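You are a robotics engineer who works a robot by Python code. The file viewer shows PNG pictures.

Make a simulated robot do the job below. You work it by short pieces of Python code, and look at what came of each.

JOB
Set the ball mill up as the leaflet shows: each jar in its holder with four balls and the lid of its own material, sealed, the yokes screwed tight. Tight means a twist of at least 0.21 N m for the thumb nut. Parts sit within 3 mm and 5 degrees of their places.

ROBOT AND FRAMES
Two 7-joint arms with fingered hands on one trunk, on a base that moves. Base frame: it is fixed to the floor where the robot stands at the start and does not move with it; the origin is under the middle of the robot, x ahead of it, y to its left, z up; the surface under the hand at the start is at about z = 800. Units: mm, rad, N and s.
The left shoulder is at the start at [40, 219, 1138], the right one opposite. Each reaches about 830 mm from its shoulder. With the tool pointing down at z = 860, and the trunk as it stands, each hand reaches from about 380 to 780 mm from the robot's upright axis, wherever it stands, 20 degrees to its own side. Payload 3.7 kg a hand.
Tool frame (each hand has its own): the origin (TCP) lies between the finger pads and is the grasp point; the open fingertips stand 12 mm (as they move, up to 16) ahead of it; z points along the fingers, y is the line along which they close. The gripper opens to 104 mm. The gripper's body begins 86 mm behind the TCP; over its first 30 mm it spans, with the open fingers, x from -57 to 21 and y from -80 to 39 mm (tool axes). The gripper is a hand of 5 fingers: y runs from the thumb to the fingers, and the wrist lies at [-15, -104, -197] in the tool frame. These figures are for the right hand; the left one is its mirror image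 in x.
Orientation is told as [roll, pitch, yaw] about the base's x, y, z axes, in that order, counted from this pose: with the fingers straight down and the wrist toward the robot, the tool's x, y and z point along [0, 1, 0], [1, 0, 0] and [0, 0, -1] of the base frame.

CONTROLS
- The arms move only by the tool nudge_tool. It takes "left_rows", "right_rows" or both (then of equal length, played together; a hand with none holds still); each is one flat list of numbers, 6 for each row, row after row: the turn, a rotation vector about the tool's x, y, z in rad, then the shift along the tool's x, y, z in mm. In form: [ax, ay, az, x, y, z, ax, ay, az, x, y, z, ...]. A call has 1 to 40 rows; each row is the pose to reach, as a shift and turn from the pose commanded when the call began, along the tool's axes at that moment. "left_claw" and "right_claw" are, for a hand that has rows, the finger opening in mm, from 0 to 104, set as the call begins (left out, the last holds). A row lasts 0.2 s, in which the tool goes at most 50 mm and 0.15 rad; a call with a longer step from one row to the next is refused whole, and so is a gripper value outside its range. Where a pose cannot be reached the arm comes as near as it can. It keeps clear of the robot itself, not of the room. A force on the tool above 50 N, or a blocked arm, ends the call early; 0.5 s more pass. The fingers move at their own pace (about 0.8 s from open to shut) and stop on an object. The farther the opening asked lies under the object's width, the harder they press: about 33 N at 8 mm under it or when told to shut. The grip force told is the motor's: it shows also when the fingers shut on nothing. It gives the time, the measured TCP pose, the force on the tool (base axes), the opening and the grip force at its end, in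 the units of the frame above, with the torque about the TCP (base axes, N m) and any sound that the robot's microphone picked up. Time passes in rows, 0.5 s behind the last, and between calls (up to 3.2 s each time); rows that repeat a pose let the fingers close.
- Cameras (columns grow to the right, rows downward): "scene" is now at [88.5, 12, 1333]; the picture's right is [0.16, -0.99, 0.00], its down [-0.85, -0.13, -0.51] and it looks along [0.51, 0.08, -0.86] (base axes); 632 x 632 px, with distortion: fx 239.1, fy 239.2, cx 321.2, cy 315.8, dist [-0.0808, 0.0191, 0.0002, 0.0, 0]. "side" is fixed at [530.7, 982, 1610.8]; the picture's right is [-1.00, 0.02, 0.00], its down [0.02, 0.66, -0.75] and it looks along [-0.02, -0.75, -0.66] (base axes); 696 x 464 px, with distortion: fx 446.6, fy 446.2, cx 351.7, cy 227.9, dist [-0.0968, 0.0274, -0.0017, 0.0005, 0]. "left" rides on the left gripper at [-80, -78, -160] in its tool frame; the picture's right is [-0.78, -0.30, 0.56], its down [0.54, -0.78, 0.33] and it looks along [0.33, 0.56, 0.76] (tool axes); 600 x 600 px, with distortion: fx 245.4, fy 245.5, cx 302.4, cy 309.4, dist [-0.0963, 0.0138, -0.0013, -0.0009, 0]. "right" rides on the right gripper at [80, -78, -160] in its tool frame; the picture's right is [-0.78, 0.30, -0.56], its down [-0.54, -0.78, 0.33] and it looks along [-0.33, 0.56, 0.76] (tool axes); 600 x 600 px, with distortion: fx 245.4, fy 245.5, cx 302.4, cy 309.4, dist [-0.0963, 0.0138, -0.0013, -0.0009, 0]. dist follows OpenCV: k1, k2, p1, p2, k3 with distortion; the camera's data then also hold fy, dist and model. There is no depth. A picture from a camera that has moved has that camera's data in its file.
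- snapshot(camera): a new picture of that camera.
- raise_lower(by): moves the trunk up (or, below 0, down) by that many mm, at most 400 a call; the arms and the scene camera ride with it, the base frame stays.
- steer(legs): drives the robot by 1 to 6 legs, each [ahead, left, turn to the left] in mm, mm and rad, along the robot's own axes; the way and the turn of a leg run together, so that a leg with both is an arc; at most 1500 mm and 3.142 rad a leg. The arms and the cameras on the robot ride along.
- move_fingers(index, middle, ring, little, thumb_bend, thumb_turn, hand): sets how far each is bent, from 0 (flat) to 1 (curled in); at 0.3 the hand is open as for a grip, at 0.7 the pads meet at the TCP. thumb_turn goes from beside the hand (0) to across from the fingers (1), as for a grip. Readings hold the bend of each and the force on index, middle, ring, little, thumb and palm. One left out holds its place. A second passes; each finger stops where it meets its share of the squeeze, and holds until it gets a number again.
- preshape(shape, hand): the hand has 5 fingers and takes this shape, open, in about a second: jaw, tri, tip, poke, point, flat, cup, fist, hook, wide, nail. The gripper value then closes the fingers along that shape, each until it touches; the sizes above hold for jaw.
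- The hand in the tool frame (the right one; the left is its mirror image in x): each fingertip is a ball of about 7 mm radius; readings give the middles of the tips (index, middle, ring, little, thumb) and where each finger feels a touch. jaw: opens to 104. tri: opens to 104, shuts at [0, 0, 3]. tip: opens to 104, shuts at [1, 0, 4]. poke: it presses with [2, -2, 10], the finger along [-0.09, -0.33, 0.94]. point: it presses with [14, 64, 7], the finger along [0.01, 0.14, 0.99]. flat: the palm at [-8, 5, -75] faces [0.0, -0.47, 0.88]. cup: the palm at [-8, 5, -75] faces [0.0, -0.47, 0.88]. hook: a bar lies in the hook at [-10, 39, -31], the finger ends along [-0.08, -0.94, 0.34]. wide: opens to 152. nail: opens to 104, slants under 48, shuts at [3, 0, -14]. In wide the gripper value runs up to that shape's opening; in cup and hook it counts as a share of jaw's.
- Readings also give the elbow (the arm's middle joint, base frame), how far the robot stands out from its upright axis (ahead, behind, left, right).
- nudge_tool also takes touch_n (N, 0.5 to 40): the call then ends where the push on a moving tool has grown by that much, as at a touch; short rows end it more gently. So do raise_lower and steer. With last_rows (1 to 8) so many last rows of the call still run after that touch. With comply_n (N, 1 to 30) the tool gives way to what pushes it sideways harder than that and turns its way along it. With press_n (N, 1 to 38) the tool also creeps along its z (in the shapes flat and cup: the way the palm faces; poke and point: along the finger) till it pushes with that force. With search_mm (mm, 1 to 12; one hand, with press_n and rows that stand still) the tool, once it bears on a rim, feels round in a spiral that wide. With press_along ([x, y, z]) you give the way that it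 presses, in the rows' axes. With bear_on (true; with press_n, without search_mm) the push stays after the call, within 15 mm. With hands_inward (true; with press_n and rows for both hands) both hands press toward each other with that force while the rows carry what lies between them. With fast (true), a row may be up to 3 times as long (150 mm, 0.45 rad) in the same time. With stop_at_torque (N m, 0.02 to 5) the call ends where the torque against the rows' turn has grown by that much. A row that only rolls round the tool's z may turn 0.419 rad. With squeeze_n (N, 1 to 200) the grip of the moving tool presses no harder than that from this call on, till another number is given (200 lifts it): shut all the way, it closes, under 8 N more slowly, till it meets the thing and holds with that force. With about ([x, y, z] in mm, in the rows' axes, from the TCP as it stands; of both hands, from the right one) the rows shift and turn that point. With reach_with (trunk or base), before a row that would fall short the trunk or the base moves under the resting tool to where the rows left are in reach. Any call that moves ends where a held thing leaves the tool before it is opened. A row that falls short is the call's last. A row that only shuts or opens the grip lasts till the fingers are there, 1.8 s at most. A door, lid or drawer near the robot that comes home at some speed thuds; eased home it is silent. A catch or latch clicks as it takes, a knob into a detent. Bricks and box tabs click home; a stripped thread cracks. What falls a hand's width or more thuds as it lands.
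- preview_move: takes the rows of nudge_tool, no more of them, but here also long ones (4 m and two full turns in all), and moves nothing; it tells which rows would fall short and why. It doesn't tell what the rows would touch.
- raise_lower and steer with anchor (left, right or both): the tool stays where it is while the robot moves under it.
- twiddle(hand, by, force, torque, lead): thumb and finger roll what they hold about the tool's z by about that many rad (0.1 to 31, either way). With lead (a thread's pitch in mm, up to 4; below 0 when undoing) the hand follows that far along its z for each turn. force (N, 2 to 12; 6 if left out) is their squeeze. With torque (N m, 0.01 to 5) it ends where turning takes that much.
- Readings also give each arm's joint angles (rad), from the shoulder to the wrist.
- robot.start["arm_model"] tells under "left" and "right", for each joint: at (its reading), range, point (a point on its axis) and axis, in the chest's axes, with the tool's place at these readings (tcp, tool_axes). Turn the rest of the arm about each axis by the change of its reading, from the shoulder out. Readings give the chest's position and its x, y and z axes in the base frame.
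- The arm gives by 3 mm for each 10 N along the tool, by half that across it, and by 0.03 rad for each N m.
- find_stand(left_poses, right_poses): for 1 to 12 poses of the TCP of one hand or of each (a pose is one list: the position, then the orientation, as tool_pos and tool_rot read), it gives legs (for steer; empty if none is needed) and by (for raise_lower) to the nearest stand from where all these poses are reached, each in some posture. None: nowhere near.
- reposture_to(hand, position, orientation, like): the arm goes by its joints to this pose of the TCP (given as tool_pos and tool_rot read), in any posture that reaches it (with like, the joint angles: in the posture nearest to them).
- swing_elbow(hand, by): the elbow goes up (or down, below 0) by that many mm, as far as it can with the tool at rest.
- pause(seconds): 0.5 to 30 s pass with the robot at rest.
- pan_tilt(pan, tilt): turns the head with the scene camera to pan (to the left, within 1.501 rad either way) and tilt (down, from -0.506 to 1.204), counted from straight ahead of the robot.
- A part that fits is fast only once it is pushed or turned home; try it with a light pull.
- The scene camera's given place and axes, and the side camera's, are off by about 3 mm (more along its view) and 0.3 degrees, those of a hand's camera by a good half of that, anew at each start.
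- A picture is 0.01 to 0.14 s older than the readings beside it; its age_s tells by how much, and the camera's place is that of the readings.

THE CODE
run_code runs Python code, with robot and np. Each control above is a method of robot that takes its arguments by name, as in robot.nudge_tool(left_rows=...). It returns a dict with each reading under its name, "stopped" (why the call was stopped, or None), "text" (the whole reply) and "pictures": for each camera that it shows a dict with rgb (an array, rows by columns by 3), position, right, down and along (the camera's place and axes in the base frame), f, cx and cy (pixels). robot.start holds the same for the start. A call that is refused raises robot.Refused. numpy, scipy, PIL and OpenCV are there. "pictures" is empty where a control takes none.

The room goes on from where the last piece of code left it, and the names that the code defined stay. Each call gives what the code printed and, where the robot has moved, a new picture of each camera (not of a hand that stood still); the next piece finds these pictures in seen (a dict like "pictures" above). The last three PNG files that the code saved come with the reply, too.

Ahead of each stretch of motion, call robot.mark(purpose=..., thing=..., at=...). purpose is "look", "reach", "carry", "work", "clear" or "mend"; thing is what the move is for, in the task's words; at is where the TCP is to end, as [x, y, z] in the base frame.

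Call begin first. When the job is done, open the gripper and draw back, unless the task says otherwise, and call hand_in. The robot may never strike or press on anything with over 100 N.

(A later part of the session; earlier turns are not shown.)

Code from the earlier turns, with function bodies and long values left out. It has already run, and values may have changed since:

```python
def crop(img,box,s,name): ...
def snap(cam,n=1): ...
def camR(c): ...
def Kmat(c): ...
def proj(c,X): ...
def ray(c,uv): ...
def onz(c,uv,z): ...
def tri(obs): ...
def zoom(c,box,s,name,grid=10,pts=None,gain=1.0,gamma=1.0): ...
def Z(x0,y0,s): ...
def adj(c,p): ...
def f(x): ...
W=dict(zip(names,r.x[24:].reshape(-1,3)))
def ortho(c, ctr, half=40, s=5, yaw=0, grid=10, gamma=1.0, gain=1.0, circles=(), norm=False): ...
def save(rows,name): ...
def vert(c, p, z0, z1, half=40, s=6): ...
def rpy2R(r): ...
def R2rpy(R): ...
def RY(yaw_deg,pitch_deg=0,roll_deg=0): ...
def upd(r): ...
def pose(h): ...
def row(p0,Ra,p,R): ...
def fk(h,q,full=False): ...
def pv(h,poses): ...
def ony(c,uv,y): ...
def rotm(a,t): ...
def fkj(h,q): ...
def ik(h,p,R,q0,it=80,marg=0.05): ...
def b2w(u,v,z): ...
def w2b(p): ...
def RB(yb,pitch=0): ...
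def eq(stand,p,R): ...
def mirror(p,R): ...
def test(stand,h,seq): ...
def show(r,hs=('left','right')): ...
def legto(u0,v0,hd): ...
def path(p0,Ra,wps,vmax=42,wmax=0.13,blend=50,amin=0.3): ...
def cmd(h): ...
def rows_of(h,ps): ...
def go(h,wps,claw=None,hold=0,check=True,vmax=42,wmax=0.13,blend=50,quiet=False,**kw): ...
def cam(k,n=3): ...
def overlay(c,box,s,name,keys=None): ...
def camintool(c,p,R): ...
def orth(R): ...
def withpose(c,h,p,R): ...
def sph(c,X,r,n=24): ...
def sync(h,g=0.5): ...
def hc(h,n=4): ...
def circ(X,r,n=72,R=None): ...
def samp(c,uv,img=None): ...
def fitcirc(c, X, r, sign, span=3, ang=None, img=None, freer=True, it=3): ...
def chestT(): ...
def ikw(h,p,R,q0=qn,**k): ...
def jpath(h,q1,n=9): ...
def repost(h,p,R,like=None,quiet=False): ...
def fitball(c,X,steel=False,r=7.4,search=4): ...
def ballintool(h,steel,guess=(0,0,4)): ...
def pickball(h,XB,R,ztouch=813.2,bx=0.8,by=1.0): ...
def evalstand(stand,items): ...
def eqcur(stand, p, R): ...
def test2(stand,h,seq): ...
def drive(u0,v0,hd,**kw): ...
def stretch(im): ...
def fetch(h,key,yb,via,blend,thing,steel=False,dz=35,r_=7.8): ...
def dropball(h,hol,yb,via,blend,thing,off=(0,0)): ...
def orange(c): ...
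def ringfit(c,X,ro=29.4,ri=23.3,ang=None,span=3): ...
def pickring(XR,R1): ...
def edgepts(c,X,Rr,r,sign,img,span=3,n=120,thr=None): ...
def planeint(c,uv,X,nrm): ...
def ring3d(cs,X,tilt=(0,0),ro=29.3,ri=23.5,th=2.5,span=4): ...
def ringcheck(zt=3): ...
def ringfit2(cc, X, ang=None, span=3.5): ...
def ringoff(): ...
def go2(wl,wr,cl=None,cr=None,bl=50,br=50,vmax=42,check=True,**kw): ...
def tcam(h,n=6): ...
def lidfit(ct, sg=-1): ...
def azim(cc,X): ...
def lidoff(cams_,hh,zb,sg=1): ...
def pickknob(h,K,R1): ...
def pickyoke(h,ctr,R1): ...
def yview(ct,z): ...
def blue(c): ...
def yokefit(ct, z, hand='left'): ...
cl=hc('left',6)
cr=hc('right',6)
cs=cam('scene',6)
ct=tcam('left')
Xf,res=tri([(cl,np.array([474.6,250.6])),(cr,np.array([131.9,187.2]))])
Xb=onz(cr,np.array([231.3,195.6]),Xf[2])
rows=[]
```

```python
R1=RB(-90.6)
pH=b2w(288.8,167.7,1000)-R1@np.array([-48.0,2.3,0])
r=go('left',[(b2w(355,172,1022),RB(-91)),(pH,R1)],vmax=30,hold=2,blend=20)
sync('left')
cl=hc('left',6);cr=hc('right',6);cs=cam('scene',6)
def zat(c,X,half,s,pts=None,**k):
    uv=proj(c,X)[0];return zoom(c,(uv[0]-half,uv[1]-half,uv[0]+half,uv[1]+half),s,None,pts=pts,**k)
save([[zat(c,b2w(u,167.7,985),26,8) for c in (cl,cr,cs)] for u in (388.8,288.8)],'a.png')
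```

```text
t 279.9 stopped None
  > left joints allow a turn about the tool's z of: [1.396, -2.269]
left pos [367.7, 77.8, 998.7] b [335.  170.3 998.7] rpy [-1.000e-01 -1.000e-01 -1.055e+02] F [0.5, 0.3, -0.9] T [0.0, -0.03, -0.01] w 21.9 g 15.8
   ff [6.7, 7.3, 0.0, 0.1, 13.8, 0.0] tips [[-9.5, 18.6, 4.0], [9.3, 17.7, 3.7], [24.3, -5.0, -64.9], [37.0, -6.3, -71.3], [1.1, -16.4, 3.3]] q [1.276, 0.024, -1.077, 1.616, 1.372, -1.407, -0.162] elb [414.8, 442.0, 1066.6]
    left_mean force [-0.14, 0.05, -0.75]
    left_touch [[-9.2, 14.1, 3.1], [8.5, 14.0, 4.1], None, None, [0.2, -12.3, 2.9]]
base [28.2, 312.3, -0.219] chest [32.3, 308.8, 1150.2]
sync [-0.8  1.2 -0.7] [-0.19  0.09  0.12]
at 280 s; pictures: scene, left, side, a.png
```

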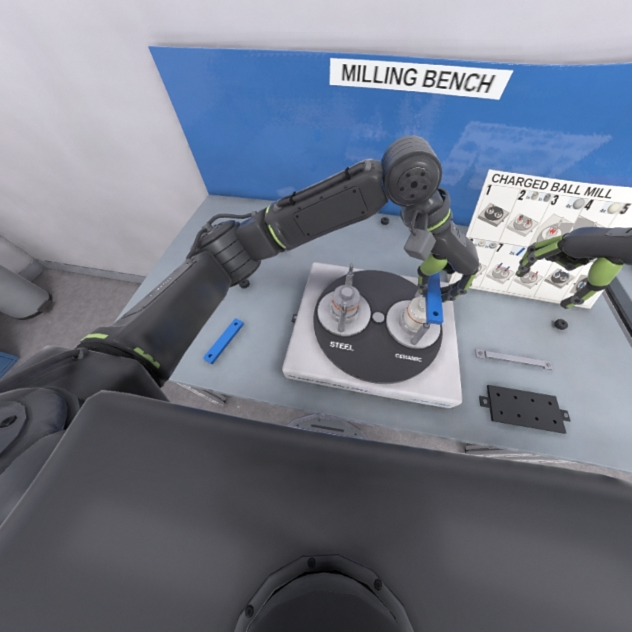

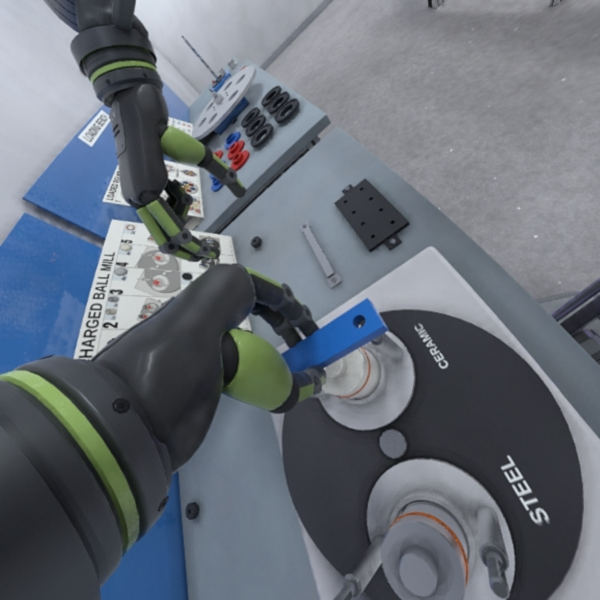

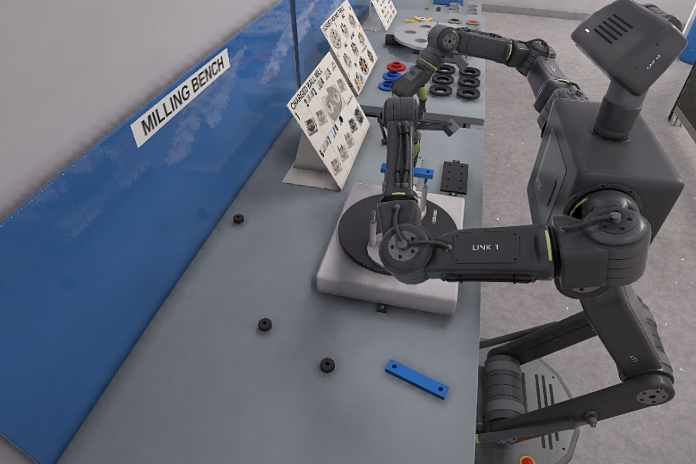

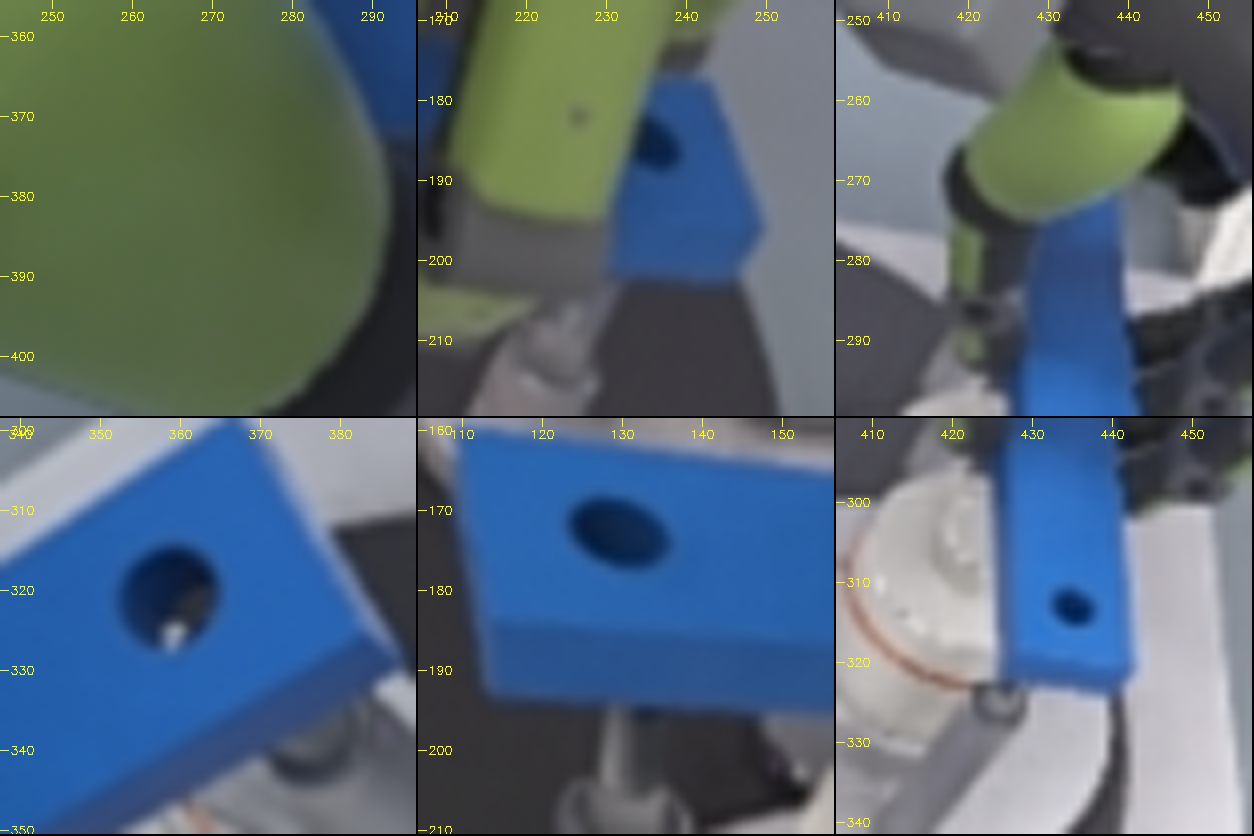

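```python
F=b2w(288.8,167.7,982.8);B=b2w(388.8,167.5,982.8)
for c in (cl,cr,cs): print(w2b(c['position']).round(0))
Hf,res=tri([(cl,np.array([358.4,320.8])),(cr,np.array([129.6,172.8]))]);print(w2b(Hf),res)
save([[vert(c,F,925,1015,half=20,s=9) for c in (cl,cr,cs)]+[vert(cr,B,925,1015,half=20,s=9)]],'a.png')
save([ortho(c,b2w(338.8,167.6,Hf[2]),75,5,yaw=np.radians(-15))[:,200:550] for c in (cl,cr,cs)],'b.png')
```

```text
[ 257.  249. 1160.]
[ 254.  -18. 1189.]
[  37.  320. 1347.]
[287.51953958 168.57102361 999.35083343] [ 1.  -0.5  1.2 -0.3]
at 280 s; pictures: a.png, b.png
```

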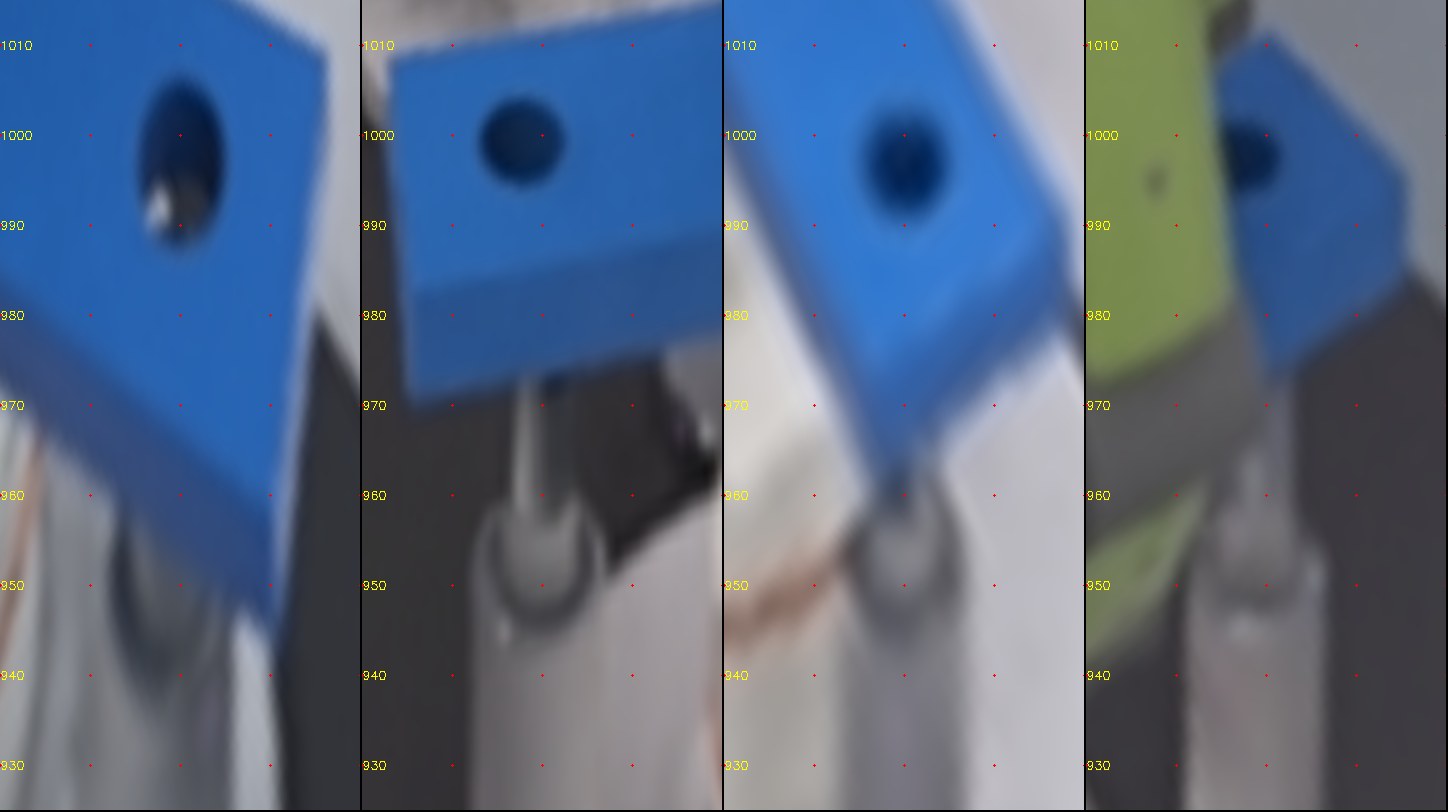

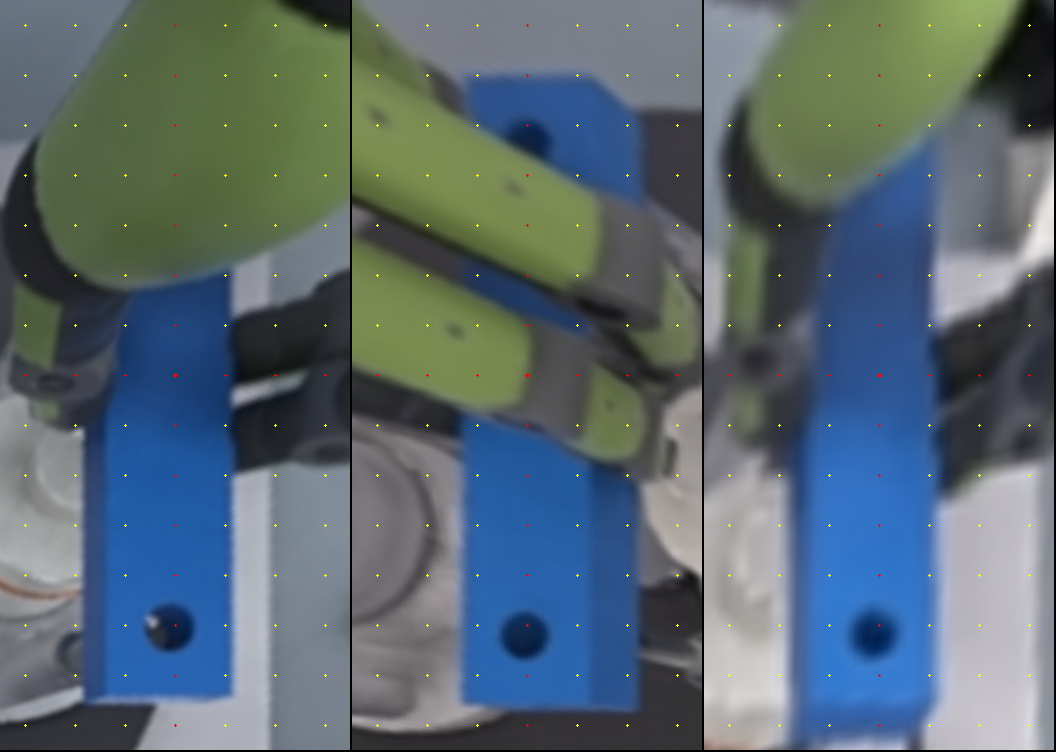

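```python
robot.mark(purpose="carry",thing="yoke onto the ceramic jar's studs",at=[float(v) for v in b2w(338.6,169,964)])
p,R=cmd('left')
eu=b2w(1,0,0)-b2w(0,0,0);ev=b2w(0,1,0)-b2w(0,0,0);ez=np.array([0,0,1.])
p1=p+1.85*eu-0.95*ev
r=go('left',[(p1-2*ez,R),(p1-40*ez,R)],vmax=2.5,blend=0.5,touch_n=3)
```

```text
t 284.1 stopped stopped in row 18 (left hand): the force on the tool changed by as much as was asked; the commanded pose now lies on the row's line, as far along as the tool got
  > left joints allow a turn about the tool's z of: [1.396, -2.269]
  > stopped in row 18 (left hand): the force on the tool changed by as much as was asked; the commanded pose now lies on the row's line, as far along as the tool got
left pos [369.5, 76.3, 963.4] b [337.2 169.3 963.4] rpy [-1.000e-01 -1.000e-01 -1.054e+02] F [-0.2, -0.2, 1.5] T [0.01, -0.03, 0.0] w 22.9 g 16.7
   ff [7.1, 7.5, 0.0, 0.1, 15.5, 0.1] tips [[-7.5, 18.4, 2.9], [7.4, 17.2, 3.0], [24.8, -3.4, -64.5], [37.0, -6.3, -71.3], [-0.7, -17.9, 1.7]] q [1.225, 0.042, -1.131, 1.611, 1.337, -1.344, -0.192] elb [410.6, 445.8, 1051.3]
    left_touch [[-8.6, 12.5, 2.8], [8.1, 12.6, 3.8], None, None, [0.0, -13.2, 2.0]]
base [28.2, 312.3, -0.219] chest [32.1, 309.1, 1149.8]
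at 284 s; pictures: scene, left, side
```

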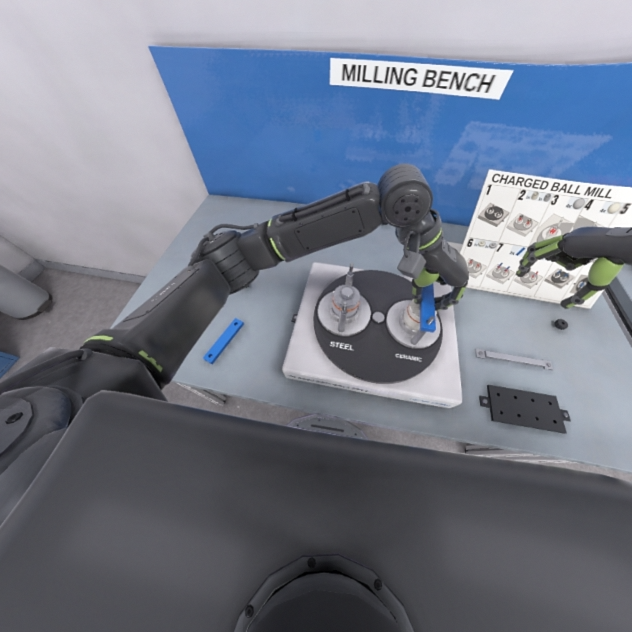

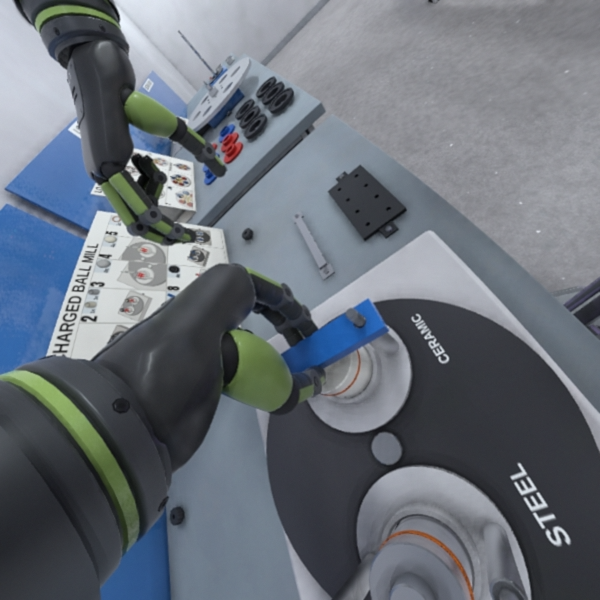

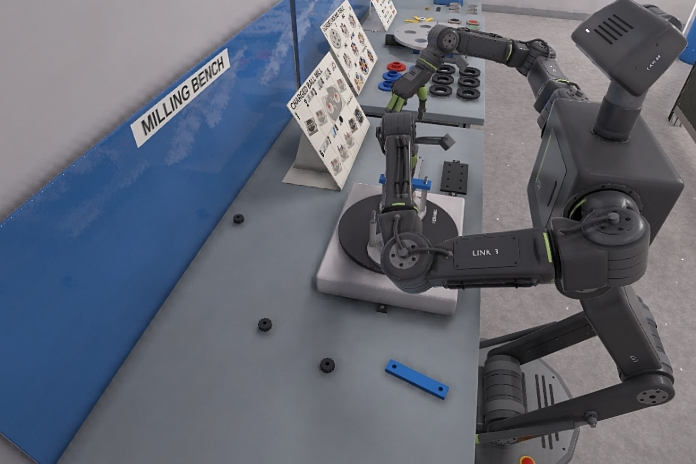

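```python
sync('left')
cr=hc('right',6);cs=cam('scene',6);cd=cam('side',6)
save([zoom(cr,(100,150,270,270),7,None)],'a.png')
y2c=(W['y2a']+W['y2b'])/2
print(w2b(W['y2a']),w2b(W['y2b']))
save([ortho(c,y2c,80,4,yaw=np.radians(-15)) for c in (cs,cd)],'b.png')
for c in (cs,cd):
    img=c['rgbf'][...,2].astype(np.float32)
    out=[fitcirc(c,np.r_[W[k][:2],812],4.7,1,span=3,img=img,freer=False)[0] for k in('y2a','y2b')]
    d=w2b(out[0])-w2b(out[1]);print([w2b(o).round(1) for o in out],np.linalg.norm(d),np.degrees(np.arctan2(d[1],d[0])))
seq=[(b2w(338,172,1020),RB(-90.6)),(b2w(300,400,1030),RB(-100)),(b2w(238.5,612.5,900),RB(-106.7)),(b2w(238.5,612.5,812),RB(-106.7))]
print(pv('left',seq)['text'])
```

```text
[286.78754218 597.59357407 812.04984028] [190.46284726 627.14948791 812.1714659 ]
[array([287.2, 598.3, 812. ]), array([191.2, 626.1, 812. ])] 99.91827317863698 -16.13994896629227
[array([287.1, 598. , 812. ]), array([190.9, 626.9, 812. ])] 100.41980613023334 -16.710391327033385
every row is in reach
left fingertips at the last pose, as now bent (base frame): [[376.0, 518.0, 810.0], [390.0, 510.0, 810.0], [416.0, 519.0, 878.0], [427.0, 515.0, 884.0], [402.0, 545.0, 811.0]]
at 284 s; pictures: scene, side, a.png, b.png
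```

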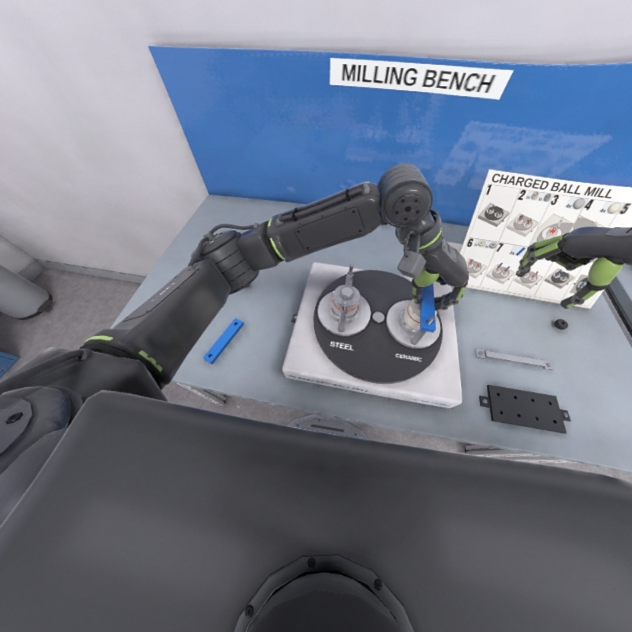

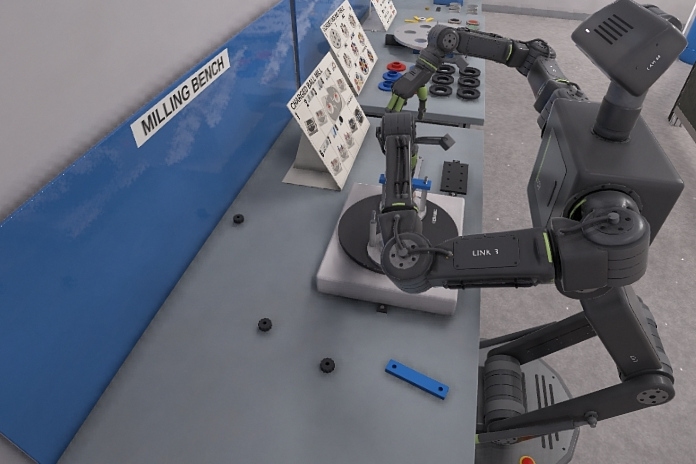

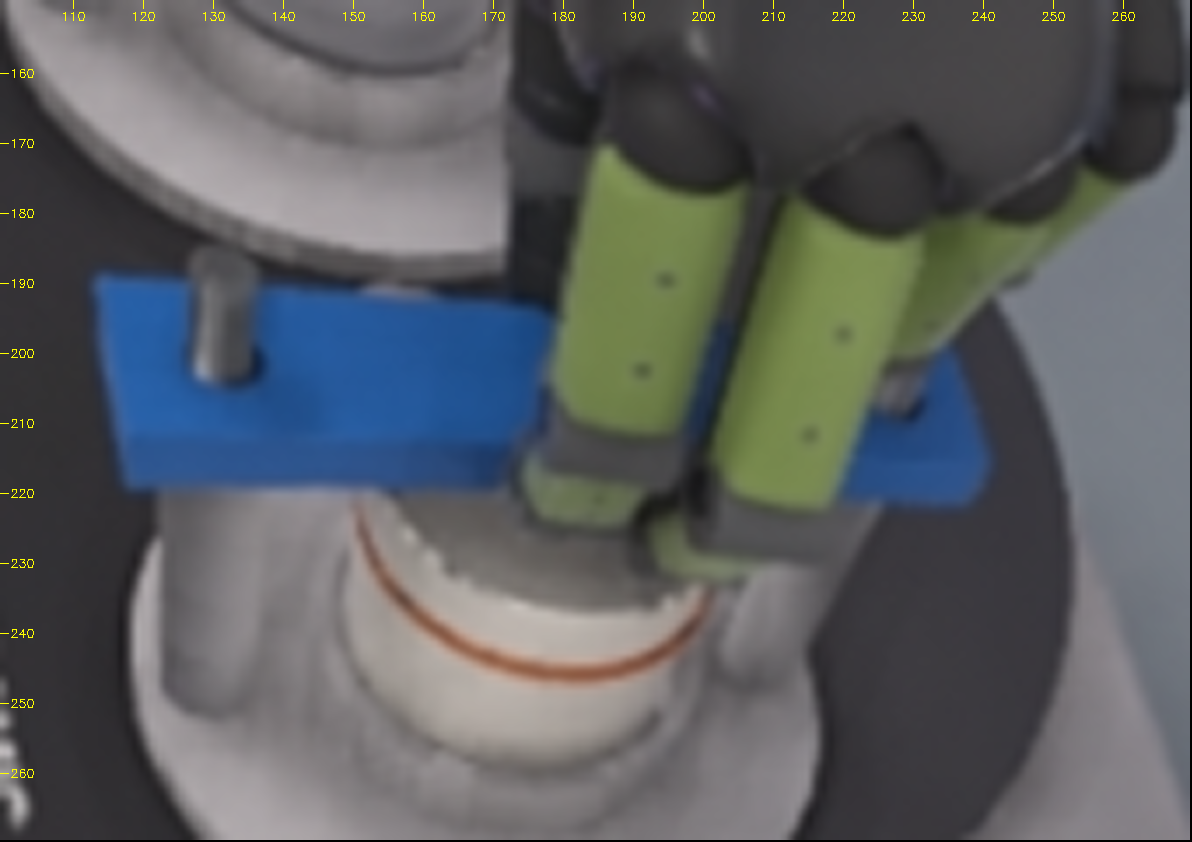

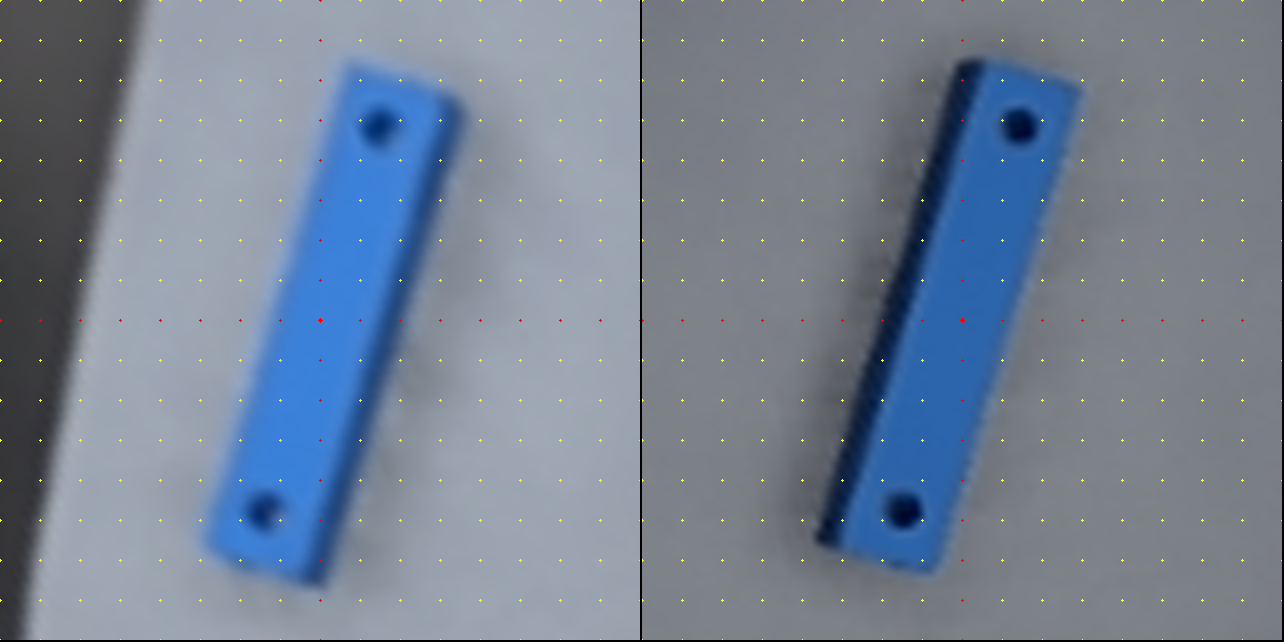

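```python
robot.mark(purpose="clear",thing="yoke on the ceramic jar",at=[float(v) for v in b2w(337,170,1020)])
p,R=cmd('left')
r=go('left',[(p+0.3*ez,R)],claw=38,hold=1,quiet=True);print(r['stopped'])
robot.mark(purpose="reach",thing="second yoke",at=[float(v) for v in b2w(239,612.4,813)])
R1=RB(-106.6)
r=go('left',[(p+62*ez,R),(b2w(290,430,1025),RB(-100)),(b2w(239,612.4,900),R1),(b2w(239,612.4,836),R1)],hold=2,blend=35)
sync('left')
cl=hc('left',6)
img=cl['rgbf'][...,2].astype(np.float32)
print(fitcirc(cl,np.r_[W['y2b'][:2],812],4.7,1,span=3,img=img))
save([ortho(cl,y2c,80,5,yaw=np.radians(-31.6))],'a.png')
```

```text
None
t 289.7 stopped None
  > left joints allow a turn about the tool's z of: [2.443, -0.873]
left pos [392.4, 529.3, 836.3] b [242.  612.8 836.3] rpy [ 1.000e-01  3.000e-01 -1.216e+02] F [0.2, 0.9, -0.3] T [0.0, 0.0, -0.01] w 36.4 g 0.0
   ff [0.0, 0.0, 0.0, 0.1, 0.0, 0.0] tips [[-8.3, 26.3, 4.4], [8.7, 25.9, 3.1], [25.2, -6.9, -55.7], [35.7, -7.6, -61.3], [0.2, -27.2, 3.2]] q [0.391, 1.285, -0.611, 1.97, 1.885, -1.374, -1.442] elb [236.8, 802.3, 1068.5]
    left_mean force [-0.03, -0.03, 0.15]
base [28.2, 312.3, -0.219] chest [31.2, 313.1, 1150.1]
sync [ 3.1 -0.8  1.1] [ 0.16 -0.25 -0.04]
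(array([345.10639769, 554.86902671, 812.        ]), np.float64(4.691124044990112), np.float64(0.09462773503679722), np.int64(90))
at 290 s; pictures: scene, left, side, a.png
```

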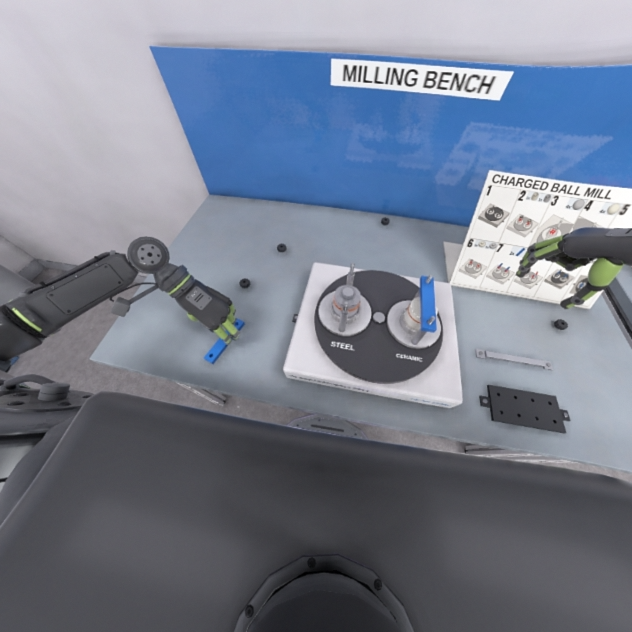

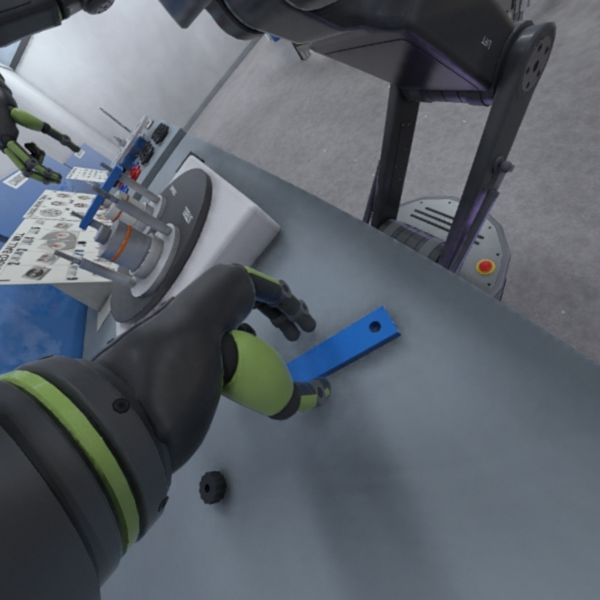

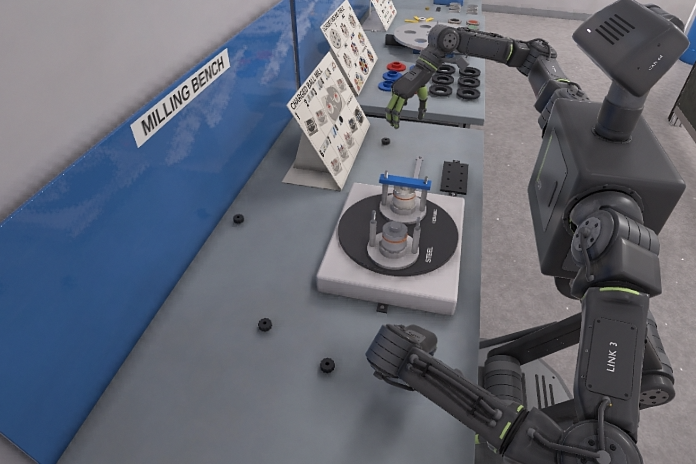

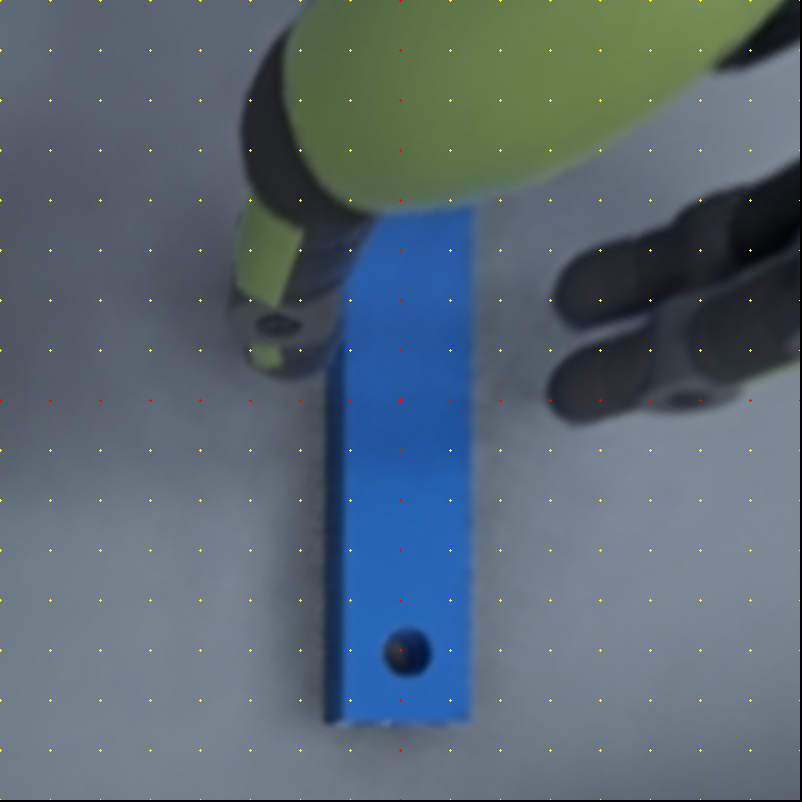

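```python
R1=RB(-106.8)
ctr=np.array([345.1,554.9,812])+R1@np.array([50,-0.5,0])
r=pickyoke('left',ctr,R1)
p,R=cmd('left');zy=p[2];print(zy)
robot.mark(purpose="carry",thing="second yoke to the steel jar's studs",at=[float(v) for v in b2w(339,328,1000)])
ct=tcam('left');print(yokefit(ct,-1.0));save([yview(ct,-1.0)],'b.png')
```

```text
stopped in row 6 (left hand): the force on the tool changed by as much as was asked; the commanded pose now lies on the row's line, as far along as the tool got [387.2, 529.9, 812.7] [1.4, 0.0, 0.0, 0.1, 0.0, 0.0]
t 294.2 stopped None
  > left joints allow a turn about the tool's z of: [2.443, -0.873]
left pos [387.8, 530.1, 813.1] b [237.4 612.4 813.1] rpy [-1.000e-01  2.000e-01 -1.222e+02] F [0.2, -0.6, 0.4] T [0.03, 0.02, 0.0] w 19.9 g 16.2
   ff [8.4, 6.6, 0.0, 0.0, 15.0, 0.0] tips [[-9.6, 16.9, 4.1], [8.4, 16.5, 3.5], [25.3, -6.3, -64.9], [36.9, -5.5, -69.5], [0.3, -17.7, 3.2]] q [0.353, 1.264, -0.632, 1.944, 1.848, -1.342, -1.485] elb [234.4, 797.3, 1054.2]
    left_mean force [-0.08, -0.06, 0.01]
    left_touch [[-8.4, 13.1, 4.3], [7.7, 12.6, 3.2], None, None, [-0.4, -13.3, 3.3]]
base [28.2, 312.3, -0.219] chest [31.2, 313.2, 1150.1]
812.9564723770433
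hole [-48.96  -0.08] r 4.75 slopes deg [0.66 0.59] width 25.67
(array([-48.9623537 ,  -0.08325879]), np.float64(0.010895499848988372))
at 294 s; pictures: scene, left, side, b.png
```

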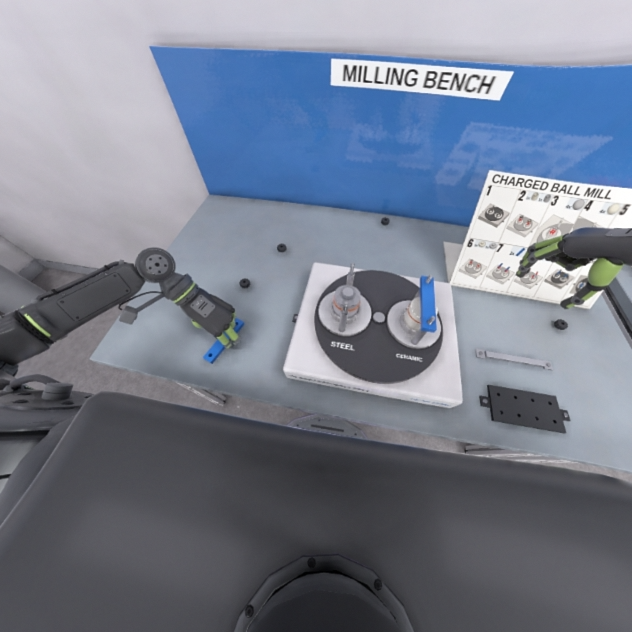

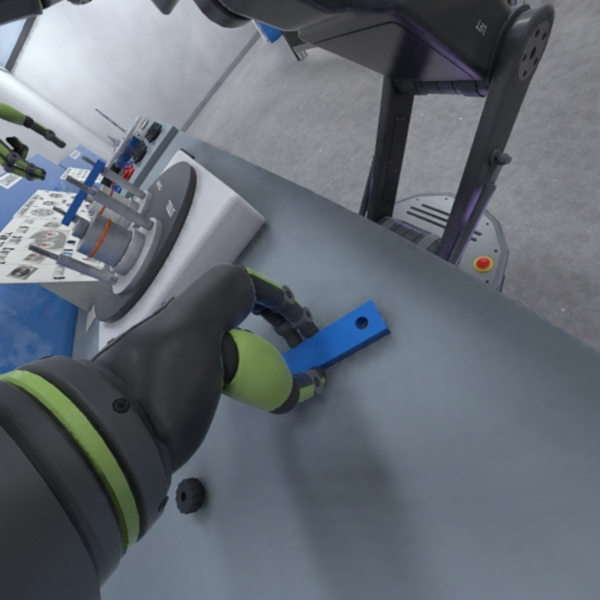

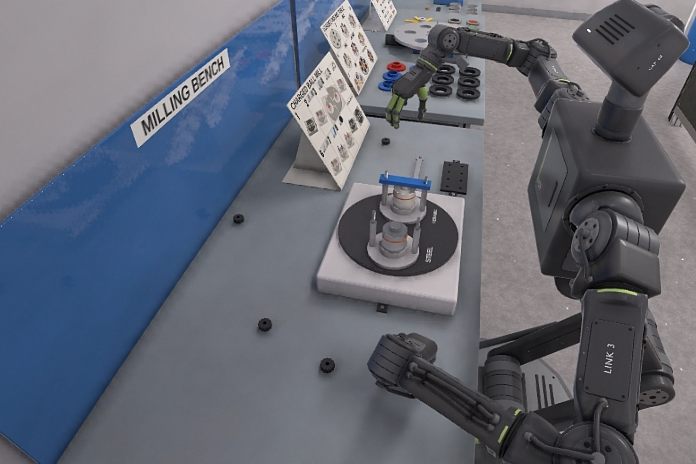

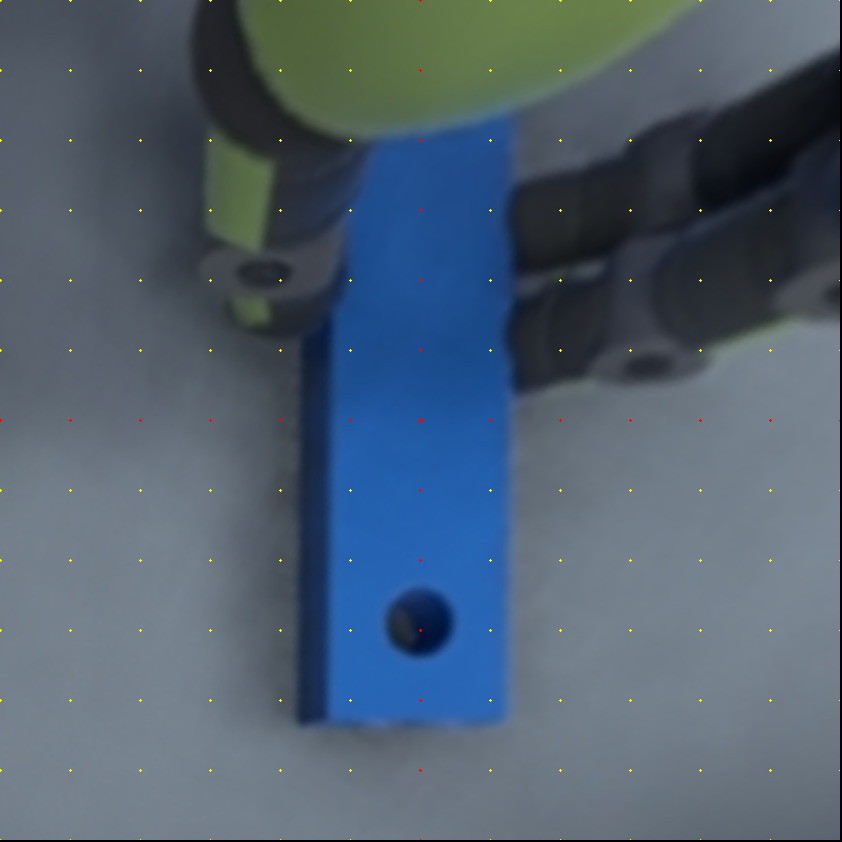

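```python
FS=b2w(288.8,327.7,982.8);BS=b2w(388.8,327.6,982.8)
cr0=hc('right',6);cs0=cam('scene',6);cd0=cam('side',6)
save([[vert(c,X,935,1000,half=18,s=6) for c in (cr0,cs0,cd0) for X in (FS,BS)]],'c.png')
R1=RB(-89.4)
pH=FS+np.array([0,0,17.2])-R1@np.array([-49.0,-0.1,0])
r=go('left',[(p+15*ez,R)],vmax=10,quiet=True);print(r['stopped'],r['left_wrist_force'],r['left_touch'])
r=go('left',[(p+110*ez,R),(b2w(305,440,1025),RB(-95)),(pH+18*ez,R1),(pH,R1)],vmax=38,hold=2,blend=30)
sync('left')
cl=hc('left',6);cr=hc('right',6);cs=cam('scene',6);cd=cam('side',6)
ct=tcam('left');print(yokefit(ct,-1.0))
save([[vert(c,FS,925,1015,half=20,s=9) for c in (cl,cr,cs)]+[vert(cr,BS,925,1015,half=20,s=9)]],'a.png')
save([ortho(c,b2w(338.8,327.6,999.5),75,5,yaw=np.radians(-15))[:,200:550] for c in (cl,cr,cs)],'b.png')
for c in (cl,cr,cs): print(w2b(c['position']).round(0))
```

```text
None [0.1, 0.5, -0.6] [[-9.2, 12.4, 4.0], [7.9, 12.3, 3.9], None, None, [0.1, -12.8, 3.0]]
t 298.6 stopped None
  > left joints allow a turn about the tool's z of: [2.793, -3.491]
left pos [412.5, 228.8, 1000.9] b [ 339.2  327.8 1000.9] rpy [ 1.000e-01  0.000e+00 -1.043e+02] F [-0.1, 0.5, -1.1] T [0.01, 0.03, 0.02] w 19.9 g 15.8
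   ff [8.0, 6.8, 0.1, 0.1, 14.8, 0.1] tips [[-9.6, 16.9, 4.1], [8.4, 16.5, 3.5], [24.9, -5.6, -66.4], [37.0, -6.0, -70.4], [0.3, -17.7, 3.2]] q [1.155, 0.44, -0.888, 1.909, 1.529, -1.522, -0.279] elb [411.5, 575.2, 1044.5]
    left_mean force [-0.11, -0.01, -1.53]
    left_touch [[-9.3, 12.8, 3.5], [7.9, 12.0, 4.4], None, None, [0.3, -12.3, 2.4]]
base [28.2, 312.3, -0.219] chest [32.4, 310.9, 1151.5]
sync [ 1.  -0.6  0.9] [-0.05 -0.09  0.1 ]
hole [-49.2   -1.08] r 4.76 slopes deg [1.48 1.56] width 25.44
(array([-49.19845036,  -1.08340859]), np.float64(0.026495016611296055))
[ 257.  405. 1160.]
[ 254.  -18. 1189.]
[  37.  322. 1347.]
at 299 s; pictures: scene, left, side, c.png, a.png, b.png
```

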